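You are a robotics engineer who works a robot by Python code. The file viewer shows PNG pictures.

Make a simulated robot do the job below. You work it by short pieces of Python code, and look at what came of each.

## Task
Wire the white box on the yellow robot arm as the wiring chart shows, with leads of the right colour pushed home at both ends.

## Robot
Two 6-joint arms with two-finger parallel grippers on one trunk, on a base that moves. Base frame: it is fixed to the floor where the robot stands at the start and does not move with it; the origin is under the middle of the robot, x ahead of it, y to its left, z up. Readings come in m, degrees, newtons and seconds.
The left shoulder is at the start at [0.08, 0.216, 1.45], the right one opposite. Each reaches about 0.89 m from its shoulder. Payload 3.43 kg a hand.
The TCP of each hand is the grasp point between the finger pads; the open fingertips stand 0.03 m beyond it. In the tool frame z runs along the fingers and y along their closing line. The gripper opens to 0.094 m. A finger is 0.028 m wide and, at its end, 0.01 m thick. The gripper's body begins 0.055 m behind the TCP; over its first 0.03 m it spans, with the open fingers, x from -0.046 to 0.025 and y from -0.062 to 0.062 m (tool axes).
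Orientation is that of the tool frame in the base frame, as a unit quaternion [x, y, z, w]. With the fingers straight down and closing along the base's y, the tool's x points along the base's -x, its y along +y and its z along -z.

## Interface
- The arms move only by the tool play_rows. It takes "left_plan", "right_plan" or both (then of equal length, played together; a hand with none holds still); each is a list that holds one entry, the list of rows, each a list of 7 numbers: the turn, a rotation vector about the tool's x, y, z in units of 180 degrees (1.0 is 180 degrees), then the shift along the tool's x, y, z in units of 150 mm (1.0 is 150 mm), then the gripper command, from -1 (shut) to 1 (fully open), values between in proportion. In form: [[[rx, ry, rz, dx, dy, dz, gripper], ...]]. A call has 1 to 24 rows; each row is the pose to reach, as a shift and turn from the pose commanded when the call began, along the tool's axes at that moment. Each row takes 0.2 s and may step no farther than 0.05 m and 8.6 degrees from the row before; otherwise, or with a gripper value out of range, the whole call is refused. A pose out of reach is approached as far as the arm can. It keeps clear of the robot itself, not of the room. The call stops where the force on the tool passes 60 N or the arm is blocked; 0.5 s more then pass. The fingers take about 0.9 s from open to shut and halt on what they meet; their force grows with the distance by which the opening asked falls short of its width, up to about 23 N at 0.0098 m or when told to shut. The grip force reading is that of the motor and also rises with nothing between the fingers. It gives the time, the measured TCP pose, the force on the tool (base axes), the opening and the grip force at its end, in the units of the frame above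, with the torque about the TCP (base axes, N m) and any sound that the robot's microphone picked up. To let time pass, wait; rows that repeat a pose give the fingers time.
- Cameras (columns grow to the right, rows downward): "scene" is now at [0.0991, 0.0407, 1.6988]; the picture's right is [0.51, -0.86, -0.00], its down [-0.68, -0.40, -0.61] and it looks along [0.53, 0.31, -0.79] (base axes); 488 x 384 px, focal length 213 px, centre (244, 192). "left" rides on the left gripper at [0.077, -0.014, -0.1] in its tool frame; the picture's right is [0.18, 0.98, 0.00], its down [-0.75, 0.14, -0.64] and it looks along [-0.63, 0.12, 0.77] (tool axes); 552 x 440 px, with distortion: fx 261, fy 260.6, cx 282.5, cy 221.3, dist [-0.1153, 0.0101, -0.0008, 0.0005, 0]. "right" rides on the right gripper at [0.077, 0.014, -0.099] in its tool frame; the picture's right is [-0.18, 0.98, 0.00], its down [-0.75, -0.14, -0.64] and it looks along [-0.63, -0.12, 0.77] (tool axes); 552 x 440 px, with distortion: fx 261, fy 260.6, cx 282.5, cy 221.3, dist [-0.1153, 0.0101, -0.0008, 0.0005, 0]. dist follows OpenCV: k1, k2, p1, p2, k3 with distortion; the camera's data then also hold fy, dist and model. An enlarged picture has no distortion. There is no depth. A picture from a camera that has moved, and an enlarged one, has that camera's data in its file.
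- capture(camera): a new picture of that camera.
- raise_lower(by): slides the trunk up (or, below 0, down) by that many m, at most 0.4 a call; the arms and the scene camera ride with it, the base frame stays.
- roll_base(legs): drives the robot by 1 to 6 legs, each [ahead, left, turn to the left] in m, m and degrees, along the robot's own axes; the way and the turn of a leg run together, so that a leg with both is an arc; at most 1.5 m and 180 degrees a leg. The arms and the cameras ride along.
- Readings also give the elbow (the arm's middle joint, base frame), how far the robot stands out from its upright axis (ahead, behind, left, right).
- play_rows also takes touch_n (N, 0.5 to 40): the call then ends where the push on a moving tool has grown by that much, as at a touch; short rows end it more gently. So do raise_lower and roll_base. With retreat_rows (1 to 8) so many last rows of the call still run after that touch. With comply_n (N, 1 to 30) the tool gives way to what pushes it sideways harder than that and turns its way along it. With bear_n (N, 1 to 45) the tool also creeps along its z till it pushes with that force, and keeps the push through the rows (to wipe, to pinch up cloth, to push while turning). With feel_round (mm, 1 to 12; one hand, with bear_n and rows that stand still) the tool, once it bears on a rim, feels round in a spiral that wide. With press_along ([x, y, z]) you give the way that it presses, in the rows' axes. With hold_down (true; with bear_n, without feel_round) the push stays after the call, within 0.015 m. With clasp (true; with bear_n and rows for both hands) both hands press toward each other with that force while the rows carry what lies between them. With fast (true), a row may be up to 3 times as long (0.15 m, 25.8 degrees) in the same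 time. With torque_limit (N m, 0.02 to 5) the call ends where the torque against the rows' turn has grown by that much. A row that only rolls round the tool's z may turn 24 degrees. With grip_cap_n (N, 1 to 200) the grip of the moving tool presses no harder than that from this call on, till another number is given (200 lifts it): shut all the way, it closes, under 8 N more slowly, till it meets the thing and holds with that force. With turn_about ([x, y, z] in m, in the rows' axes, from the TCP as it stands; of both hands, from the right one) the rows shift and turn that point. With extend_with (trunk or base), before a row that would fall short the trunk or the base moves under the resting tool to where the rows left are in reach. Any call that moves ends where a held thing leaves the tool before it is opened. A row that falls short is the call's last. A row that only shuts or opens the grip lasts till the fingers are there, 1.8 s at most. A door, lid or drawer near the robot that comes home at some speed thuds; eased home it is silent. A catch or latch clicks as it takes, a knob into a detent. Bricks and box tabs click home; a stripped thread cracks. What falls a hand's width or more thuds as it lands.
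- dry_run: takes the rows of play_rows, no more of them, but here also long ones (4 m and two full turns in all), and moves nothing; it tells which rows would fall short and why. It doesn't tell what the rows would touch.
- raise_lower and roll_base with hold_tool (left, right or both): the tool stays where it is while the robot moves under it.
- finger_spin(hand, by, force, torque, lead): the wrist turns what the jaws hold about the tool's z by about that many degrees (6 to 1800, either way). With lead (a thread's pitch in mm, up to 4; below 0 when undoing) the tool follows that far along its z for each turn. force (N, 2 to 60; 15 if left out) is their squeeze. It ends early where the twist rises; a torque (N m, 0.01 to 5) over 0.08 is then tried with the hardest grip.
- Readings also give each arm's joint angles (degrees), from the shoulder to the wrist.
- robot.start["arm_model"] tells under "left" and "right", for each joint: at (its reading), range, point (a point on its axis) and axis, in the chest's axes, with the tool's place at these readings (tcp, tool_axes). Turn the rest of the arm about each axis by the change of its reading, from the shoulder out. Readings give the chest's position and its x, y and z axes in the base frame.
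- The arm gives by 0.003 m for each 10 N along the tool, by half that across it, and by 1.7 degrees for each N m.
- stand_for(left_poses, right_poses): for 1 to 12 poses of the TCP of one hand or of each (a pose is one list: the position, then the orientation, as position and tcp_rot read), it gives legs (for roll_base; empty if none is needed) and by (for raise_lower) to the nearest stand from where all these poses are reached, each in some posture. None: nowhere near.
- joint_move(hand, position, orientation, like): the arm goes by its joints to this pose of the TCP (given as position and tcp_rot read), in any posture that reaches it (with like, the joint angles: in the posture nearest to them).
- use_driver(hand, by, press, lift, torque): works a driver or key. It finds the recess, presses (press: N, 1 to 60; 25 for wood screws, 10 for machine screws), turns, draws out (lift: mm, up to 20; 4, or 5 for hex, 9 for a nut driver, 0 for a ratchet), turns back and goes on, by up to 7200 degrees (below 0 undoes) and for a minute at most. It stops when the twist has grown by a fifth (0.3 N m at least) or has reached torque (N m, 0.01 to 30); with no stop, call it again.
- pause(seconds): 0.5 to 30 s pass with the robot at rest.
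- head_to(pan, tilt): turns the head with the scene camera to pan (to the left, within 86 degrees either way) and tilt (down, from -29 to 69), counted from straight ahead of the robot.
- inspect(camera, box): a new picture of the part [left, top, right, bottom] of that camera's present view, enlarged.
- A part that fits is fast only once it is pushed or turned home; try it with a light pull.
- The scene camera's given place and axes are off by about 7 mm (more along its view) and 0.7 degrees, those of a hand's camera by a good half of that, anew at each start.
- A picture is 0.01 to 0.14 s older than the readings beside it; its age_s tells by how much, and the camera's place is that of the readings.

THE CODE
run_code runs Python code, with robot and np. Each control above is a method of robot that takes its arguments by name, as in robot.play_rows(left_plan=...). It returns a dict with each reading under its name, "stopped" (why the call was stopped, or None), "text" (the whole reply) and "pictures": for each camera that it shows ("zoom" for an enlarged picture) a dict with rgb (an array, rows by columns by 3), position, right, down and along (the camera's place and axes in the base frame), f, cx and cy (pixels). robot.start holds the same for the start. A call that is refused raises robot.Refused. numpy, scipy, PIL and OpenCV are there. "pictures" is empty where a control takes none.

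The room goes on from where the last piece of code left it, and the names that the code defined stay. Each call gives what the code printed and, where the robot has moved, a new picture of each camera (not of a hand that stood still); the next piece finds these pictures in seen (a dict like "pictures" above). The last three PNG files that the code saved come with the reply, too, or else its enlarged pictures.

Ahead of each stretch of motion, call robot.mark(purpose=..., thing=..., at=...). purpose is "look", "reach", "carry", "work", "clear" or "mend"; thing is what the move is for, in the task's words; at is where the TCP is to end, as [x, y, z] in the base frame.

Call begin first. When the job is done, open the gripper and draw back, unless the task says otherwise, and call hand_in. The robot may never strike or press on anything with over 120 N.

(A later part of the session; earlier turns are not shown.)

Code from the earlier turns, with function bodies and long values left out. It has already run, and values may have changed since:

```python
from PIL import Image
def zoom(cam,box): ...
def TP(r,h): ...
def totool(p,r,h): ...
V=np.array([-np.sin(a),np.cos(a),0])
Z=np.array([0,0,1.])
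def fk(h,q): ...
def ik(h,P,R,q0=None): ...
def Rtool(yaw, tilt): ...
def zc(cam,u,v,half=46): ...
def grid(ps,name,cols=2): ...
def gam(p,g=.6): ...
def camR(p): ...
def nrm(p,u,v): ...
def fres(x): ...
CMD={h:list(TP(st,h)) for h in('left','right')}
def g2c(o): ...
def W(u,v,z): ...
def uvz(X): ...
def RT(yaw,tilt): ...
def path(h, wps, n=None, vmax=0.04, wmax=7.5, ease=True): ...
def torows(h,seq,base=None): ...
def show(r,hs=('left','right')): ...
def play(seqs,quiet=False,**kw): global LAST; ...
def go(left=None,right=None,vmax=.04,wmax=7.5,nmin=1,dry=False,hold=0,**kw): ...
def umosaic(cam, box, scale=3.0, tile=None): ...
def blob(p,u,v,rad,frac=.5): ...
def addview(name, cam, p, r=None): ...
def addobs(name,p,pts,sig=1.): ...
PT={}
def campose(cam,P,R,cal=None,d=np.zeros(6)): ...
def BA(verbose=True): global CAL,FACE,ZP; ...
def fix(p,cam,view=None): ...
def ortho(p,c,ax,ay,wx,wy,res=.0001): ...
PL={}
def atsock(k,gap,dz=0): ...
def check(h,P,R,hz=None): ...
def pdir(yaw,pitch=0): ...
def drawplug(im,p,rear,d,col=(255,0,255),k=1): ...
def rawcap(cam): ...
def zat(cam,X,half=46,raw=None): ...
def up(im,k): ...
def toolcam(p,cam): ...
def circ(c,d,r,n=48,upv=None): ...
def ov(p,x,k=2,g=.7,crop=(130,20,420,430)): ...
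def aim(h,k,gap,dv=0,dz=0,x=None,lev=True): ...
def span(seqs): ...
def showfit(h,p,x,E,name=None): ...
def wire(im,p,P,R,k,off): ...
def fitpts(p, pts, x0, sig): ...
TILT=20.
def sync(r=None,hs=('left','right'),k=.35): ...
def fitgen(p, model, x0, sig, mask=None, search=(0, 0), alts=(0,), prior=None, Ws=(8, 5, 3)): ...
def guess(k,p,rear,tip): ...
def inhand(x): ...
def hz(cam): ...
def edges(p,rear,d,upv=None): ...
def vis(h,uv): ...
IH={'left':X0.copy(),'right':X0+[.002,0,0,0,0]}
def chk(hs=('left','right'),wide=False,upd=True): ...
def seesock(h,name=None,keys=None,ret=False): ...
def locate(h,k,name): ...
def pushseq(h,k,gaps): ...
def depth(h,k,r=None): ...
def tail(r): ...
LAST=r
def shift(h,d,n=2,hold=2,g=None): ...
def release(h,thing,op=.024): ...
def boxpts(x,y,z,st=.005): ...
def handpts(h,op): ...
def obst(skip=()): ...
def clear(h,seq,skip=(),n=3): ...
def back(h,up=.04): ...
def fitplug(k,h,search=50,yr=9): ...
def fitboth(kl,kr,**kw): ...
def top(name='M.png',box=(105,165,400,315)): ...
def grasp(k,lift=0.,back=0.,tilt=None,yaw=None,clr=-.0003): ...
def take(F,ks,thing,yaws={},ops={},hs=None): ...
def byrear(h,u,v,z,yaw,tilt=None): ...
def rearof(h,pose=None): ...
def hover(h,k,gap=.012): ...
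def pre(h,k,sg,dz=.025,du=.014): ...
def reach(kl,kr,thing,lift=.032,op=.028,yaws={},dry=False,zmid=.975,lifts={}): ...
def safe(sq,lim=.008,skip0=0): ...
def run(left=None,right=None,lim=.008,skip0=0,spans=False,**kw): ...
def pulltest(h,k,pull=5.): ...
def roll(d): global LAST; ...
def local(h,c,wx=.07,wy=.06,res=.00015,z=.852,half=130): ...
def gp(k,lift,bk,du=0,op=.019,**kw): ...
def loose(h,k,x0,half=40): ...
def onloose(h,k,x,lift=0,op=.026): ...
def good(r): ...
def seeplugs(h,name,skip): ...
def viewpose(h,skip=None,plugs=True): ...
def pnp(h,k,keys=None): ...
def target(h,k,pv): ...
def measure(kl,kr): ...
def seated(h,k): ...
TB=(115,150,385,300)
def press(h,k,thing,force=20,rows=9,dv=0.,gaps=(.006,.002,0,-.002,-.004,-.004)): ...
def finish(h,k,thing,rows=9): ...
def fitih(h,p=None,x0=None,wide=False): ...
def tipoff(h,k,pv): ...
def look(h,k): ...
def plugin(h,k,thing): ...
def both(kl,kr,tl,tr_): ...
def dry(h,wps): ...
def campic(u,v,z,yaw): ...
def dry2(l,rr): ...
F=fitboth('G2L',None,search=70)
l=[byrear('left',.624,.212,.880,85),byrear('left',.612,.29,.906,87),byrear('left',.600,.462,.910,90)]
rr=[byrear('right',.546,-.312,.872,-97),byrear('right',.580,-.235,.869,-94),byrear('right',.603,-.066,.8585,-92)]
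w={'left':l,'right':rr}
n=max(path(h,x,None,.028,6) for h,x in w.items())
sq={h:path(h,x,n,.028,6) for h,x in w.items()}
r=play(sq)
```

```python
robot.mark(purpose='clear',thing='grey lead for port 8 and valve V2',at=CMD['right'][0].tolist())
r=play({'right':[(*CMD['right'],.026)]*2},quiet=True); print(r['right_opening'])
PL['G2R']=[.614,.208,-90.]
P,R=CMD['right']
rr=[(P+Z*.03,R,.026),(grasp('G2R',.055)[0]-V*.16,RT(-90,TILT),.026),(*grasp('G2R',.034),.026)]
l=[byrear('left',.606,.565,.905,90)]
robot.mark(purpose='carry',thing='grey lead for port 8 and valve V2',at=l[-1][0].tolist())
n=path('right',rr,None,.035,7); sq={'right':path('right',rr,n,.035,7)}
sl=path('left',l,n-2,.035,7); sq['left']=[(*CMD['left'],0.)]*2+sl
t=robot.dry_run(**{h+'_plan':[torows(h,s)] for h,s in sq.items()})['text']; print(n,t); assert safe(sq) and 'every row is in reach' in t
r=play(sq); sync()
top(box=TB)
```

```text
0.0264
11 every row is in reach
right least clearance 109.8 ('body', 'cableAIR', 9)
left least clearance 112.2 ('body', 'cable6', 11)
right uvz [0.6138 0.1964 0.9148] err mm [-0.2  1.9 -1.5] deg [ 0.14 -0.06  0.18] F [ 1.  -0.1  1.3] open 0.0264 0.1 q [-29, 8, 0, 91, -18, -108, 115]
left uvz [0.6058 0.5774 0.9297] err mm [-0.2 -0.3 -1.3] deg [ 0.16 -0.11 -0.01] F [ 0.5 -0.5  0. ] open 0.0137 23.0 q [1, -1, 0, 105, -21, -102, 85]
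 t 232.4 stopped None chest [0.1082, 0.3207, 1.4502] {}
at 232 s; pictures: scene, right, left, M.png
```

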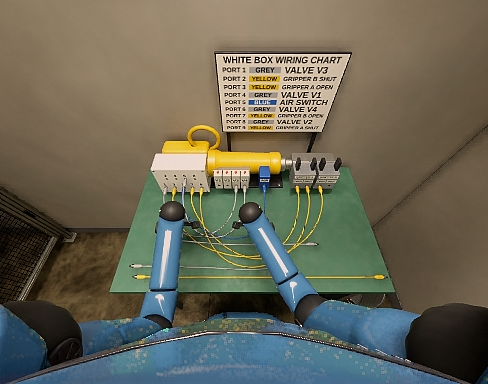

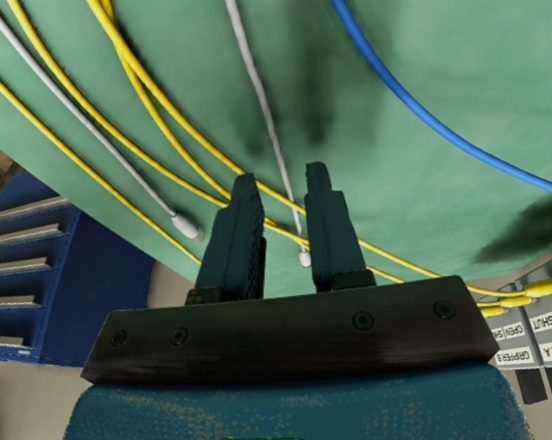

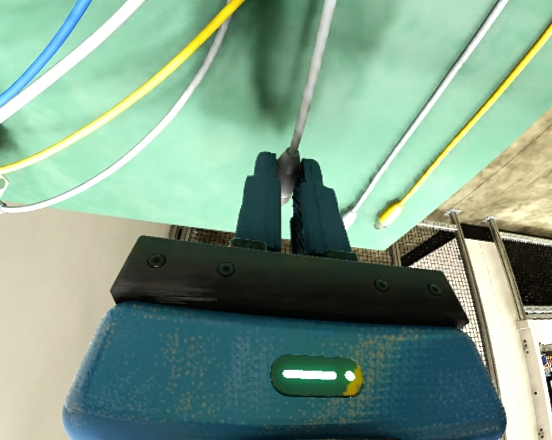

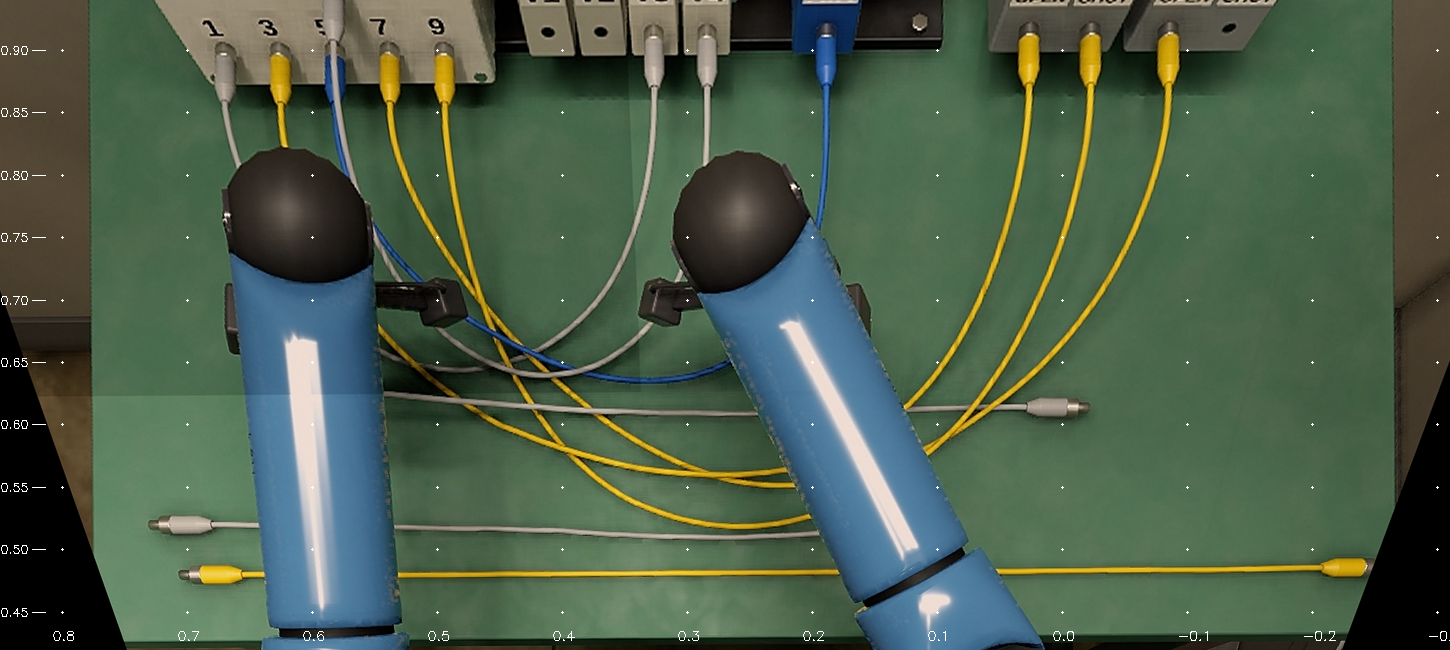

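```python
l=[byrear('left',.612,.745,.897,90)]
robot.mark(purpose='carry',thing='grey lead for port 8 and valve V2',at=l[-1][0].tolist())
try:
    r=run(l,None,vmax=.02,touch_n=3.5)
except AssertionError as e: print('AE',e)
print(LAST['stopped'],rearof('left'))
top(box=TB)
p=robot.capture(camera='right')['pictures']['right']; Image.fromarray(p['rgb']).save('o.png')
```

```text
11 rows; every row is in reach
left least clearance 112.1 ('body', 'cable6', 1)
left uvz [0.6129 0.7573 0.9221] err mm [ 0.9 -0.4 -0.9] deg [ 0.1  -0.03  0.09] F [-0.4 -0.3  0.2] open 0.0136 23.2 q [28, 7, 0, 94, -18, -91, 61]
 t 240.1 stopped None chest [0.1082, 0.3209, 1.4502] {}
None [0.612 0.745 0.897]
at 241 s; pictures: scene, left, M.png, o.png
```

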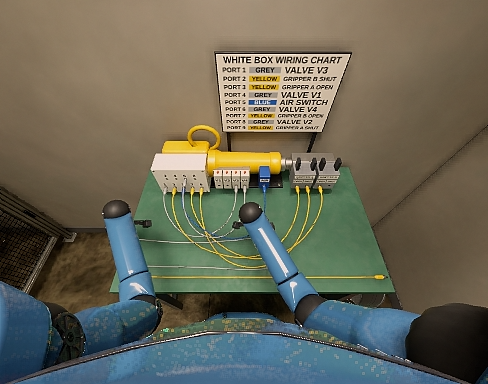

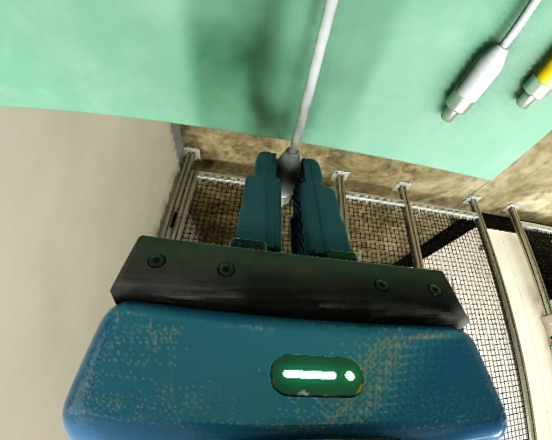

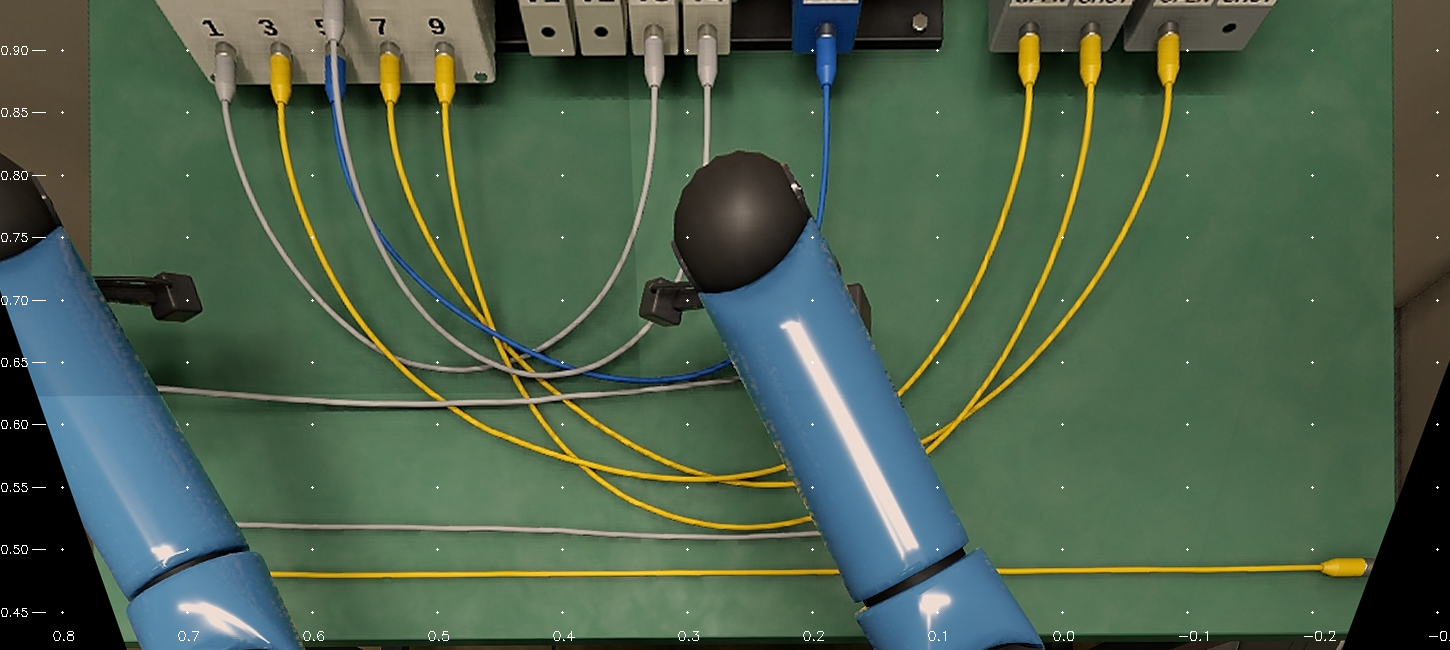

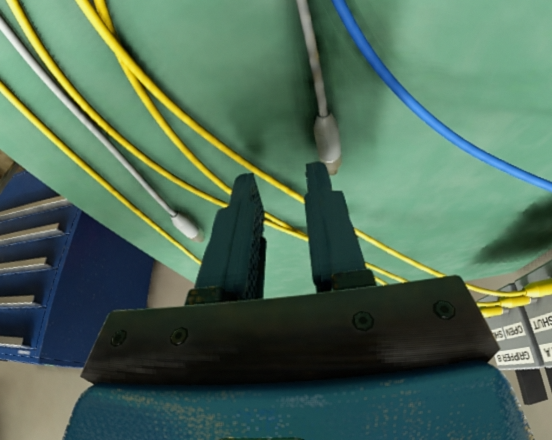

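```python
im=local('right',(.63,.2),.08,.07); Image.fromarray(im).save('l.png')
PL['G2R']=[.635,.208,-85.]
F=fitboth(None,'G2R',search=70)
```

```text
G2R fit [0.6411 0.2089 0.8565] -85.5 -0.1 q 0.82 moved mm [6.1 0.9] cam-vs-cmd [-0.5  0.9 -1.8]
at 241 s; pictures: l.png, o.png
```

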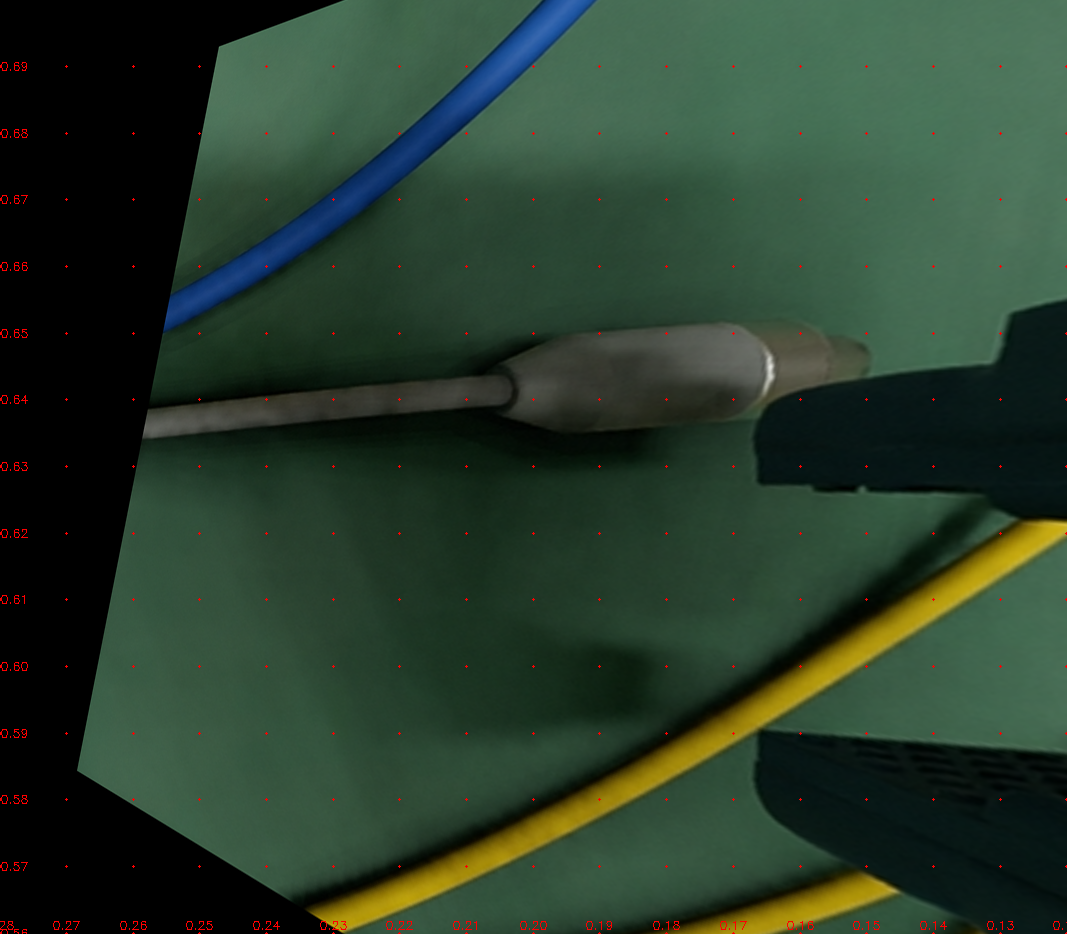

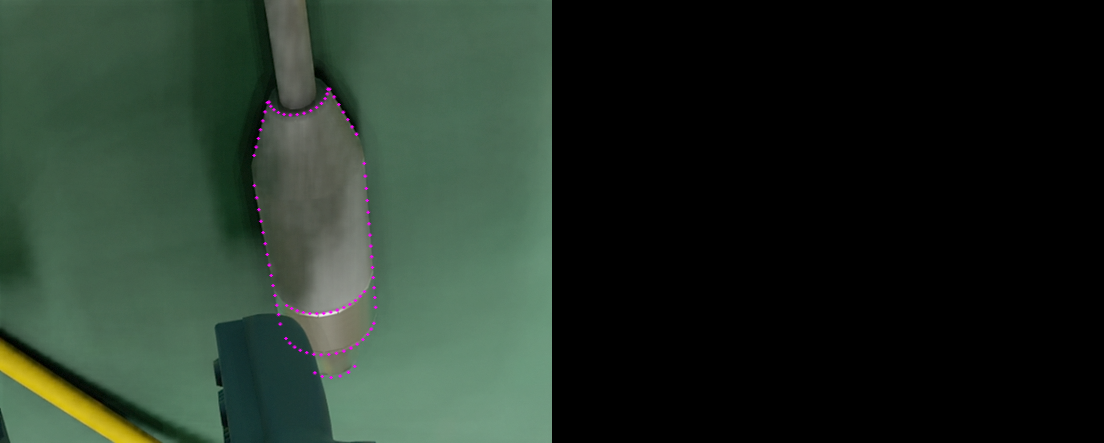

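```python
r=take(F,{'right':'G2R'},'grey lead for port 8 and valve V2')
chk(['left'])
print(r['left_opening'],r['right_opening'],IH)
print(rearof('left'),rearof('right'))
print(uvz(PT['8']),uvz(PT['V2']),rearof('left',hover('left','8')),rearof('right',hover('right','V2')))
```

```text
right clearance [(('body', 'cableAIR'), np.float64(78.0), 6)]
right uvz [0.6421 0.1947 0.8833] err mm [-0.1 -0.8  1. ] deg [-0.05 -0.2  -0.04] F [-0.4 -0.3 -0.3] open 0.0133 23.2 q [-27, 11, 0, 82, -19, -100, 111]
 t 243.0 stopped None chest [0.1082, 0.3207, 1.4502] {}
right in hand mm [-1.77  0.04  2.07] deg [ 0.04 -0.15] q 0.92
left in hand mm [0.87 0.07 2.26] deg [0.17 0.4 ] q 0.9
0.0136 0.0133 {'left': array([0.0009, 0.0001, 0.0023, 0.1651, 0.4003]), 'right': array([-0.0018,  0.    ,  0.0021,  0.0411, -0.1474])}
[0.612  0.7451 0.8969] [0.641  0.2107 0.8562]
[0.8485 0.4969 0.9844] [0.8495 0.3609 0.9394] [0.7865 0.4965 0.9844] [0.7875 0.3606 0.9394]
at 243 s; pictures: scene, right, o.png
```

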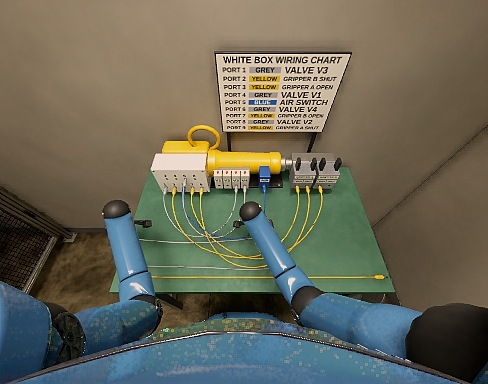

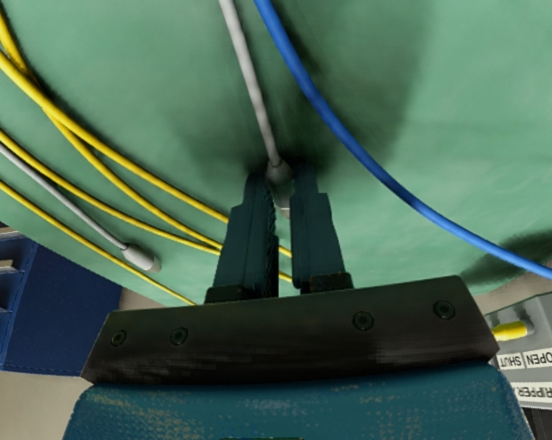

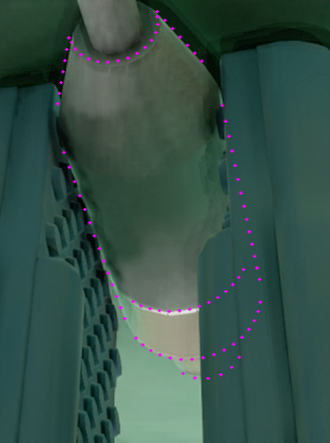

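```python
z=zat('scene',W(.62,.38,.86),34); Image.fromarray(z['rgb']).resize((976,768),Image.LANCZOS).save('z.png')
l=[byrear('left',.612,.705,.965,64),byrear('left',.70,.565,1.028,22),pre('left','8',1,.025,.016),hover('left','8')]
rr=[byrear('right',.622,.232,.945,-64),byrear('right',.70,.318,1.0,-22),pre('right','V2',-1,.035,.012),hover('right','V2')]
w={'left':l,'right':rr}
n=max(path(h,x,None,.028,6.5) for h,x in w.items()); sq={h:path(h,x,n,.028,6.5) for h,x in w.items()}
print(n,span(sq)); print(np.array([np.r_[rearof('left',a),rearof('right',b)] for a,b in zip(sq['left'],sq['right'])]).round(3))
print(robot.dry_run(**{h+'_plan':[torows(h,s)] for h,s in sq.items()})['text']); print(safe(sq))
for h in sq: clear(h,sq[h],n=5)
for a,b in((-.012,.012),(.012,-.012),(-.012,-.012)):
    print(robot.dry_run(left_plan=[torows('left',[hover('left','8'),(*aim('left','8',a),0.)])],right_plan=[torows('right',[hover('right','V2'),(*aim('right','V2',b),0.)])])['text'])
```

```text
18 [0.532 0.519 0.504 0.486 0.466 0.44  0.41  0.377 0.344 0.311 0.279 0.247 0.216 0.187 0.162 0.147 0.143 0.143]
[[0.611 0.742 0.906 0.637 0.212 0.868]
 [0.611 0.734 0.924 0.631 0.216 0.892]
 [0.611 0.725 0.941 0.626 0.222 0.916]
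 [0.611 0.713 0.956 0.623 0.228 0.937]
 [0.613 0.701 0.969 0.622 0.236 0.951]
 [0.618 0.685 0.981 0.625 0.245 0.962]
 [0.628 0.665 0.993 0.633 0.256 0.973]
 [0.64  0.646 1.004 0.644 0.269 0.982]
 [0.653 0.626 1.013 0.657 0.282 0.99 ]
 [0.668 0.606 1.021 0.672 0.295 0.995]
 [0.683 0.586 1.026 0.688 0.309 0.999]
 [0.699 0.566 1.028 0.704 0.321 1.   ]
 [0.716 0.547 1.027 0.724 0.333 0.997]
 [0.733 0.528 1.024 0.745 0.344 0.991]
 [0.751 0.511 1.018 0.765 0.354 0.982]
 [0.772 0.499 1.008 0.781 0.359 0.965]
 [0.782 0.497 0.993 0.786 0.36  0.948]
 [0.786 0.497 0.984 0.788 0.361 0.939]]
every row is in reach
left least clearance 16.1 ('finger', 'plug6', 17)
right least clearance 13.7 ('finger', 'plugV3', 17)
True
left clearance [(('finger', 'plug6'), np.float64(16.1), 17), (('finger', 'cable6'), np.float64(17.3), 18), (('finger', 'white'), np.float64(25.3), 18), (('block', 'white'), np.float64(40.5), 18), (('finger', 'plug7'), np.float64(47.6), 18)]
right clearance [(('finger', 'plugV3'), np.float64(13.7), 17), (('finger', 'cableV3'), np.float64(15.4), 18), (('finger', 'valves'), np.float64(23.2), 18), (('block', 'valves'), np.float64(23.5), 18), (('body', 'valves'), np.float64(42.0), 18)]
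every row is in reach
every row is in reach
every row is in reach
at 243 s; pictures: scene, z.png
```

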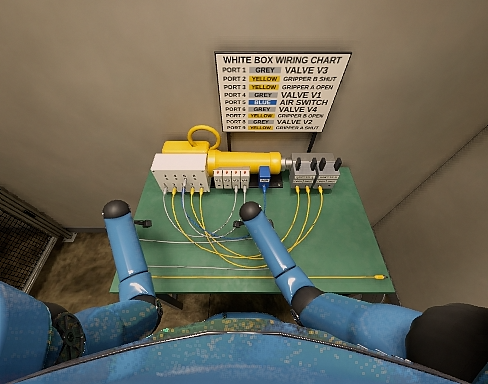

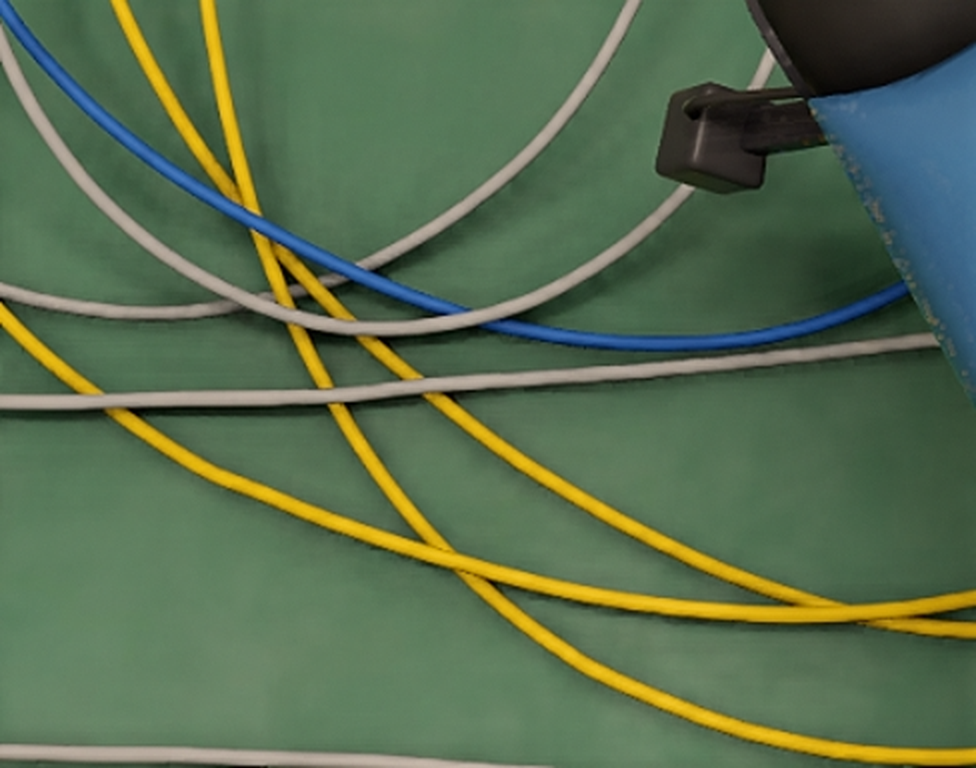

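```python
robot.mark(purpose='carry',thing='grey lead for port 8 and valve V2',at=l[-1][0].tolist())
r=play(sq); print(r['stopped'],good(r))
if not r['stopped'] and good(r): out=measure('8','V2')
```

```text
left uvz [0.798  0.4951 1.0112] err mm [-1.3 -1.4  0.8] deg [-0.07  0.11  0.2 ] F [-0.5 -0.3 -0.6] open 0.0136 23.1 q [-1, 20, 0, 91, 0, -92, 1]
right uvz [0.802  0.3597 0.9682] err mm [-0.8 -0.9  2.7] deg [ 0.13 -0.04 -0.23] F [0.4 0.6 0.5] open 0.0133 23.0 q [-32, 34, 0, 61, -11, -78, 32]
 t 247.1 stopped None chest [0.1079, 0.3206, 1.4502] {}
None True
left in hand mm [ 0.97 -0.08  2.24] deg [0.38 0.61] q 0.9
right in hand mm [-1.88  0.09  2.15] deg [ 0.17 -0.04] q 0.88
  L56 2 off v,z mm [-0.85 -0.07] r 4.34 inl 0.98 
  L56 4 off v,z mm [-0.78 -0.07] r 4.39 inl 0.96 
  L56 V1 off v,z mm [-1.42 -0.26] r 4.4 inl 0.98 
  L56 V2 off v,z mm [-1.55 -0.29] r 4.41 inl 1.0 
left 8 tip - socket mm [-11.16  -1.83  -0.13] yaw 0.36 pitch 0.11 view-cmd [ 0.  -1.8 -0.2]
left 8 target arc: n 22 off v,z mm [0.15 0.07]
  R57 8 off v,z mm [-0.03 -0.18] r 4.36 inl 0.94 
  R57 V1 off v,z mm [-0.32 -0.18] r 4.39 inl 0.98 
  R57 plug 9 off v,z mm [-0.02 -0.61] [0.4 0.5] q 0.91
  R57 plug V4 off v,z mm [-0.29  0.21] [-0.2  0.2] q 0.84
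right V2 tip - socket mm [-11.2   -0.71   1.84] yaw -0.17 pitch 0.34 view-cmd [ 0.1 -0.6  1.6]
right V2 target arc: n 10 off v,z mm [-0.07  0.06]
at 247 s; pictures: scene, right, left, o.png
```

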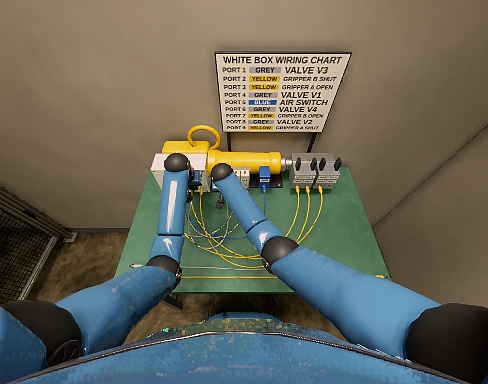

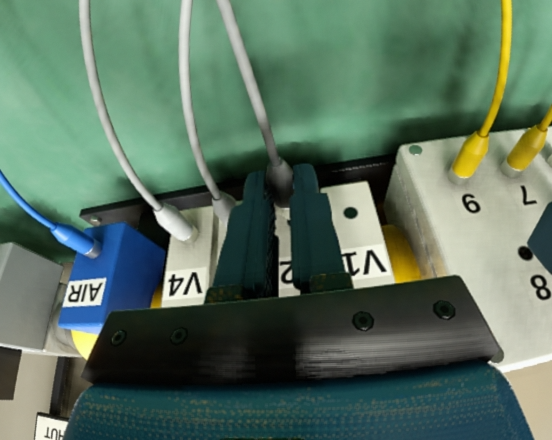

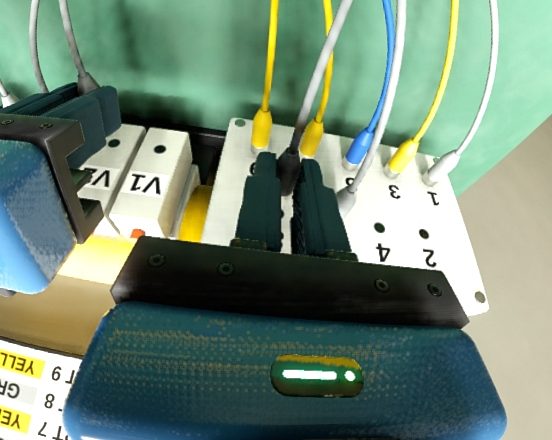

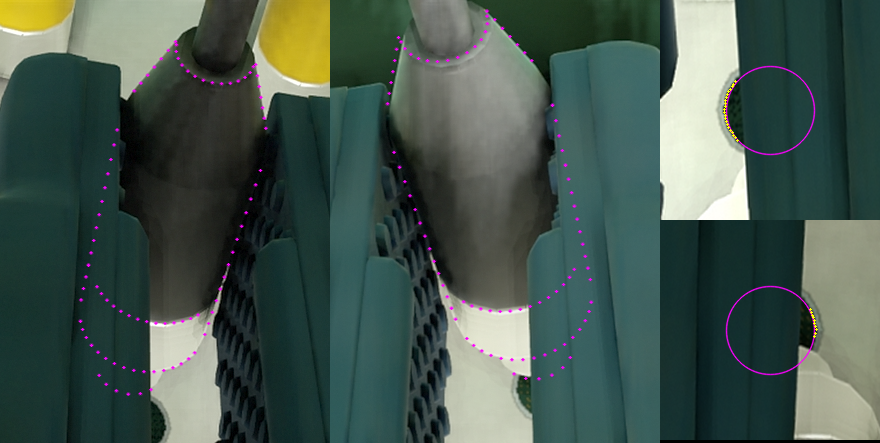

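```python
ok=both('8','V2','grey lead in port 8','grey lead in valve V2'); print(ok)
```

```text
left in hand mm [ 0.94 -0.04  2.23] deg [0.53 0.51] q 0.9
  L58 2 off v,z mm [-0.85 -0.07] r 4.34 inl 0.96 
  L58 4 off v,z mm [-0.78 -0.06] r 4.39 inl 0.96 
  L58 V1 off v,z mm [-1.42 -0.26] r 4.39 inl 0.96 
  L58 V2 off v,z mm [-1.54 -0.29] r 4.42 inl 1.0 
left 8 tip - socket mm [-11.19  -1.71  -0.19] yaw 0.51 pitch 0.02 view-cmd [ 0.  -1.8 -0.2]
left 8 target arc: n 22 off v,z mm [0.15 0.07]
  L59 2 off v,z mm [-0.22  1.12] r 4.33 inl 1.0 
  L59 4 off v,z mm [-0.02  1.17] r 4.35 inl 0.96 
  L59 V1 off v,z mm [0.94 1.36] r 4.35 inl 0.98 
  L59 V2 off v,z mm [1.2  1.36] r 4.38 inl 1.0 
left 8 tip - socket mm [-1.44  0.6  -0.07] yaw 0.02 pitch -0.03 view-cmd [ 1.3  0.6 -0.1]
left 8 target not seen
left uvz [0.8209 0.4965 1.0116] err mm [0. 0. 0.] deg [0. 0. 0.] F [-17.7   0.6   1.7] open 0.0136 22.8 q [0, 25, 0, 84, 0, -90, 0]
 t 250.4 stopped None chest [0.1028, 0.3188, 1.4506] {'heard': 'snap'}
 moment [-0.08, 0.37, 0.0] depth [ 9.9 -0.5  0.6]
left uvz [0.8214 0.4973 1.0108] err mm [12.9  0.9 -0.8] deg [ 0.21 -0.96  0.16] F [ 3.1  2.9 -2.1] open 0.0136 22.3 q [-1, 24, 0, 86, 0, -90, 0]
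 t 251.5 stopped None chest [0.1102, 0.3216, 1.4516] {}
 moment [0.13, 0.02, 0.13] depth [10.8  0.6  0.4]
left uvz [0.8232 0.4968 1.0113] err mm [11.7  0.3 -0.3] deg [-0.4  -1.24  0.08] F [0.4 0.5 0.3] open 0.024 0.1 q [0, 24, 0, 85, 0, -90, 0]
 t 252.5 stopped None chest [0.1088, 0.32, 1.4502] {}
  L60 2 off v,z mm [ 0.39 -0.38] r 4.36 inl 1.0 
  L60 4 off v,z mm [ 0.27 -0.14] r 4.41 inl 1.0 
  L60 V1 off v,z mm [-1.03 -0.36] r 4.41 inl 0.98 
  L60 V2 off v,z mm [-1.25 -0.26] r 4.43 inl 0.98 
left 8 nut face vs panel mm [ 0.82  0.27 -0.34] [-0.5  0.7] q 0.71
right in hand mm [-2.11 -0.07  2.2 ] deg [-0.28 -0.47] q 0.86
  R61 V1 off v,z mm [ 0.2  -0.91] r 4.39 inl 0.96 
  R61 plug 9 off v,z mm [ 0.57 -1.13] [0.3 0.4] q 0.9
  R61 plug V4 off v,z mm [ 0.1 -0.8] [-0.2  0.2] q 0.87
right V2 tip - socket mm [-11.21  -1.34   0.87] yaw -0.76 pitch -0.28 view-cmd [ 0.4 -0.8  0.9]
right V2 target arc: n 11 off v,z mm [-0.05 -0.04]
  R62 V1 off v,z mm [-0.97 -0.47] r 4.42 inl 1.0 
  R62 plug 9 off v,z mm [-0.4  -0.82] [0. 1.] q 0.92
  R62 plug V4 off v,z mm [-1.28 -0.11] [-0.1  0.2] q 0.88
right V2 tip - socket mm [-3.08  0.77 -0.52] yaw 0.37 pitch -0.25 view-cmd [-0.2  0.5 -0.4]
right V2 target arc: n 15 off v,z mm [-0.22 -0.08]
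right uvz [0.8232 0.3613 0.9646] err mm [0. 0. 0.] deg [0. 0. 0.] F [-19.5  -1.9   2.4] open 0.0134 23.3 q [-30, 40, 0, 50, -10, -74, 30]
 t 257.1 stopped None chest [0.103, 0.3185, 1.4493] {'heard': 'snap'}
 moment [-0.13, 0.48, -0.05] depth [ 8.4  0.7 -1.6]
right uvz [0.8218 0.3601 0.9655] err mm [12.  -1.1  0.9] deg [ 0.18 -1.65 -0.06] F [ 6.1  0.9 -0.1] open 0.0134 23.1 q [-31, 37, 0, 55, -10, -74, 31]
 t 258.3 stopped None chest [0.1097, 0.3205, 1.4495] {}
 moment [0.04, -0.13, 0.02] depth [ 7.7 -0.4  0.3]
right uvz [0.8209 0.3598 0.9644] err mm [ 8.1 -1.4 -0.2] deg [ 0.18 -1.65 -0.06] F [ 0.5  1.  -1. ] open 0.0244 0.1 q [-31, 37, 0, 54, -10, -74, 31]
 t 259.2 stopped None chest [0.1081, 0.3205, 1.4497] {}
  R63 V1 off v,z mm [-0.27  0.63] r 4.39 inl 0.88 
  R63 plug 9 off v,z mm [0.28 0.57] [-0.2  1.1] q 0.88
  R63 plug V4 off v,z mm [-1.1  0.7] [-0.2  0.5] q 0.88
right V2 nut face vs panel mm [-0.8  -0.09  0.05] [0.2 3. ] q 0.85
True
at 259 s; pictures: scene, right, left, o.png
```

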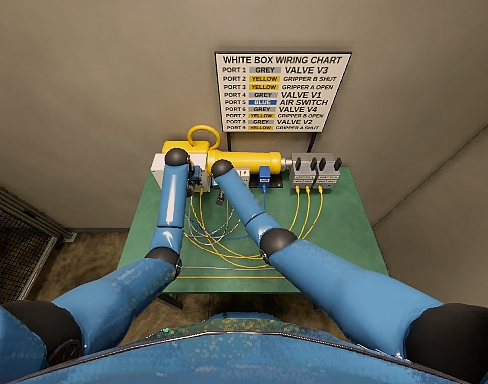

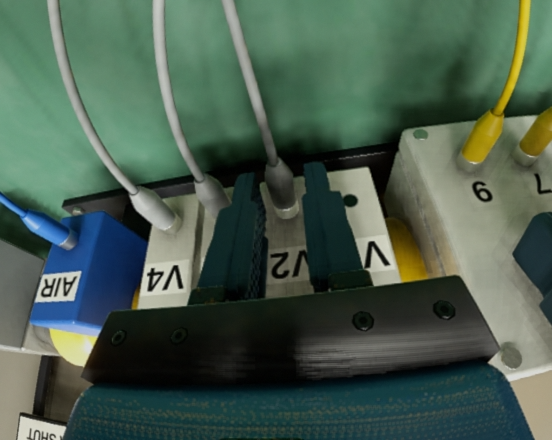

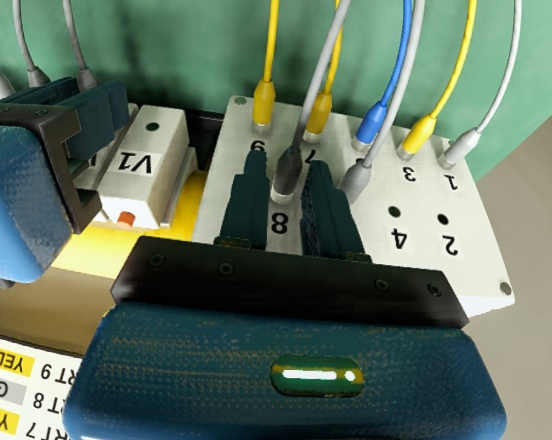

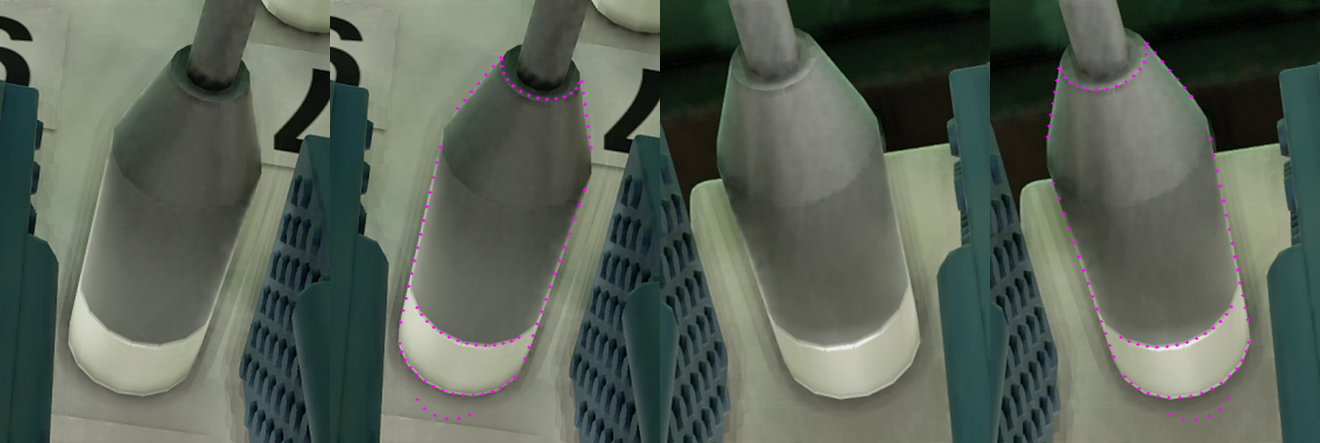

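```python
top(box=TB)
z=zat('scene',W(.52,.25,.855),40); Image.fromarray(z['rgb']).resize((976,768),Image.LANCZOS).save('z.png')
```

```text
at 259 s; pictures: M.png, z.png
```

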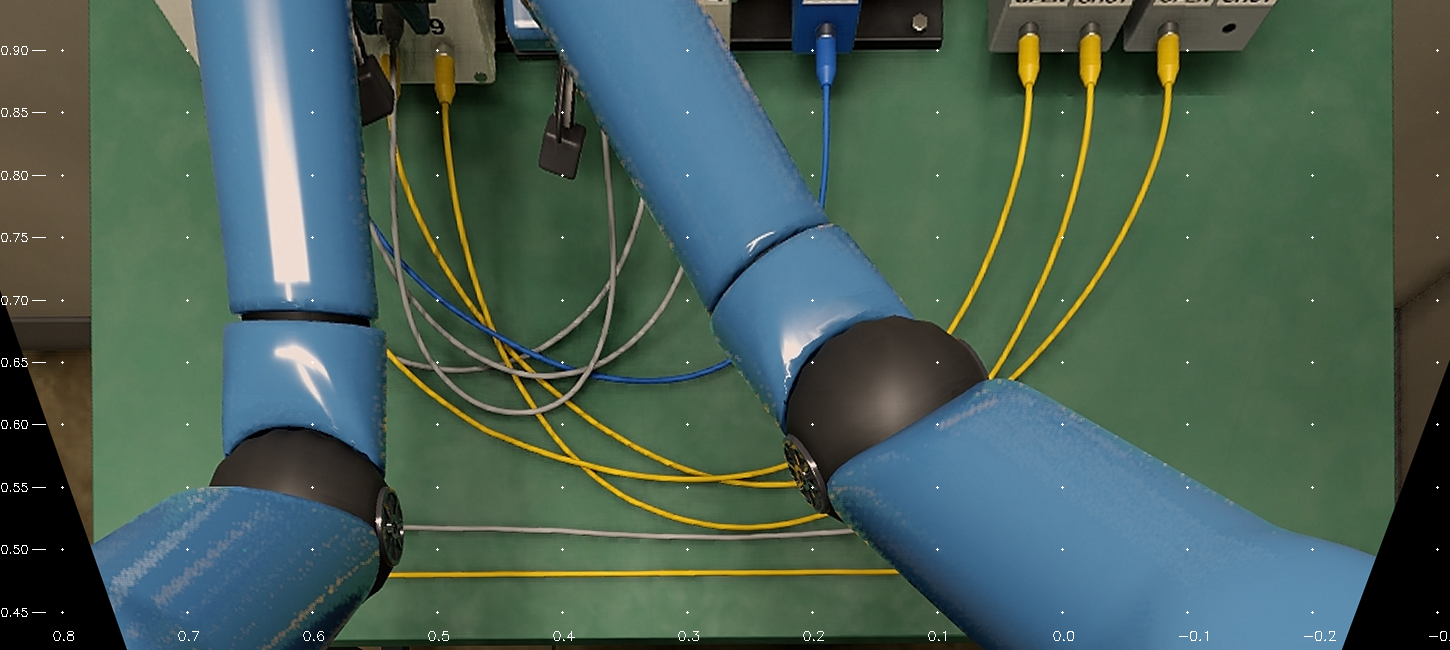

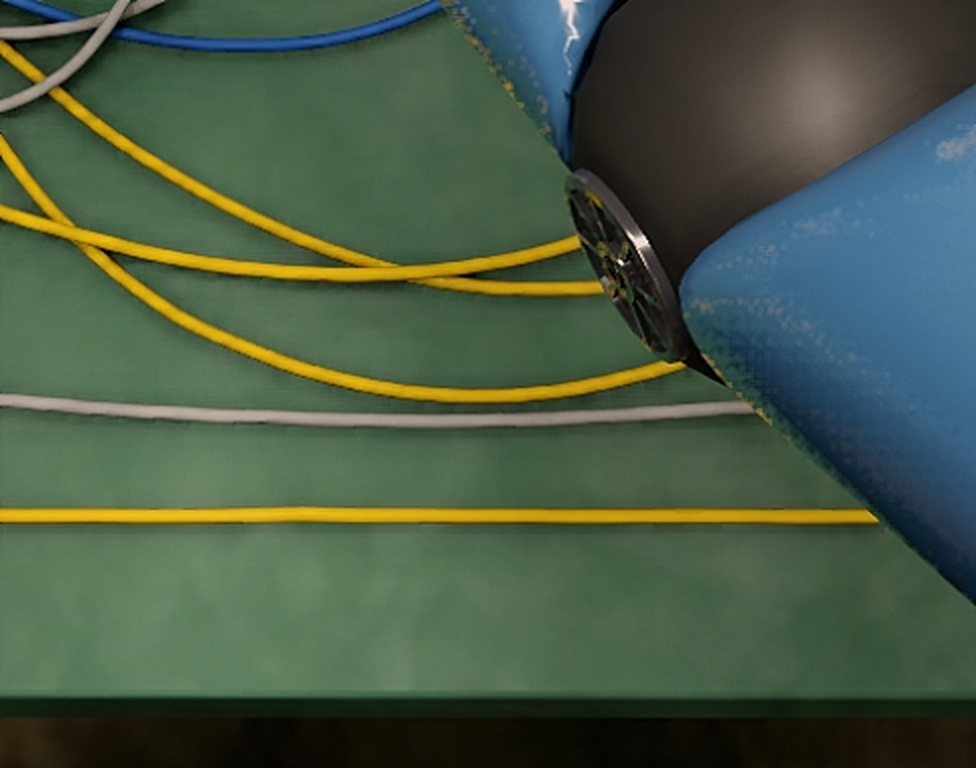

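```python
l=[back('left',.05),(W(.70,.585,1.045),RT(42,TILT),.027),(*grasp('G4L',.032),.026)]
rr=[back('right',.05),(W(.70,.27,1.005),RT(-42,TILT),.027),(*grasp('G4R',.032),.026)]
w={'left':l,'right':rr}
n=max(path(h,x,None,.035,7.5) for h,x in w.items()); sq={h:path(h,x,n,.035,7.5) for h,x in w.items()}
print(n); print(np.array([np.r_[uvz(a[0]),uvz(b[0])] for a,b in zip(sq['left'],sq['right'])]).round(3))
t=robot.dry_run(**{h+'_plan':[torows(h,s)] for h,s in sq.items()})['text']; print(t); ok=safe(sq,skip0=2); print(ok)
if ok and 'every row is in reach' in t:
    robot.mark(purpose='reach',thing='grey lead for port 4 and valve V1',at=l[-1][0].tolist())
    r=play(sq); sync(); F=fitboth('G4L','G4R'); top(box=TB)
```

```text
17
[[0.817 0.497 1.027 0.815 0.36  0.98 ]
 [0.804 0.497 1.057 0.801 0.36  1.011]
 [0.776 0.506 1.06  0.774 0.351 1.014]
 [0.761 0.52  1.058 0.759 0.337 1.013]
 [0.748 0.535 1.056 0.746 0.322 1.011]
 [0.735 0.55  1.053 0.734 0.307 1.01 ]
 [0.722 0.565 1.05  0.722 0.292 1.008]
 [0.706 0.58  1.046 0.706 0.276 1.006]
 [0.685 0.596 1.04  0.686 0.258 1.002]
 [0.662 0.611 1.029 0.663 0.239 0.995]
 [0.638 0.627 1.014 0.639 0.219 0.985]
 [0.614 0.641 0.996 0.614 0.2   0.972]
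 [0.59  0.655 0.977 0.59  0.181 0.959]
 [0.566 0.668 0.957 0.566 0.162 0.945]
 [0.543 0.68  0.936 0.541 0.144 0.93 ]
 [0.527 0.688 0.922 0.524 0.131 0.92 ]
 [0.519 0.692 0.914 0.516 0.125 0.914]]
every row is in reach
left least clearance 38.8 ('finger', 'cable8', 4)
right least clearance 38.4 ('finger', 'cableV2', 4)
True
left uvz [0.5155 0.6924 0.9159] err mm [-3.2  0.2  1.6] deg [0.45 0.1  0.04] F [0.7 0.4 0.9] open 0.0265 0.1 q [25, -12, 0, 112, -18, -91, 63]
right uvz [0.5168 0.1258 0.9172] err mm [0.8 0.9 2.9] deg [-0.14  0.14  0.03] F [-0.5  0.4  0.2] open 0.0266 0.1 q [-26, -11, 0, 112, -19, -109, 112]
 t 263.2 stopped None chest [0.1079, 0.3202, 1.4497] {}
G4L fit [0.5189 0.6779 0.8561] 90.5 -0.09 q 0.9 moved mm [ 0.3 -0.8] cam-vs-cmd [-1.3  0.5 -1.2]
G4R fit [0.5153 0.1392 0.8569] -88.6 -0.01 q 0.96 moved mm [-0.8  0.7] cam-vs-cmd [ 0.6 -0.5  2.1]
at 263 s; pictures: scene, right, left, o.png, M.png
```

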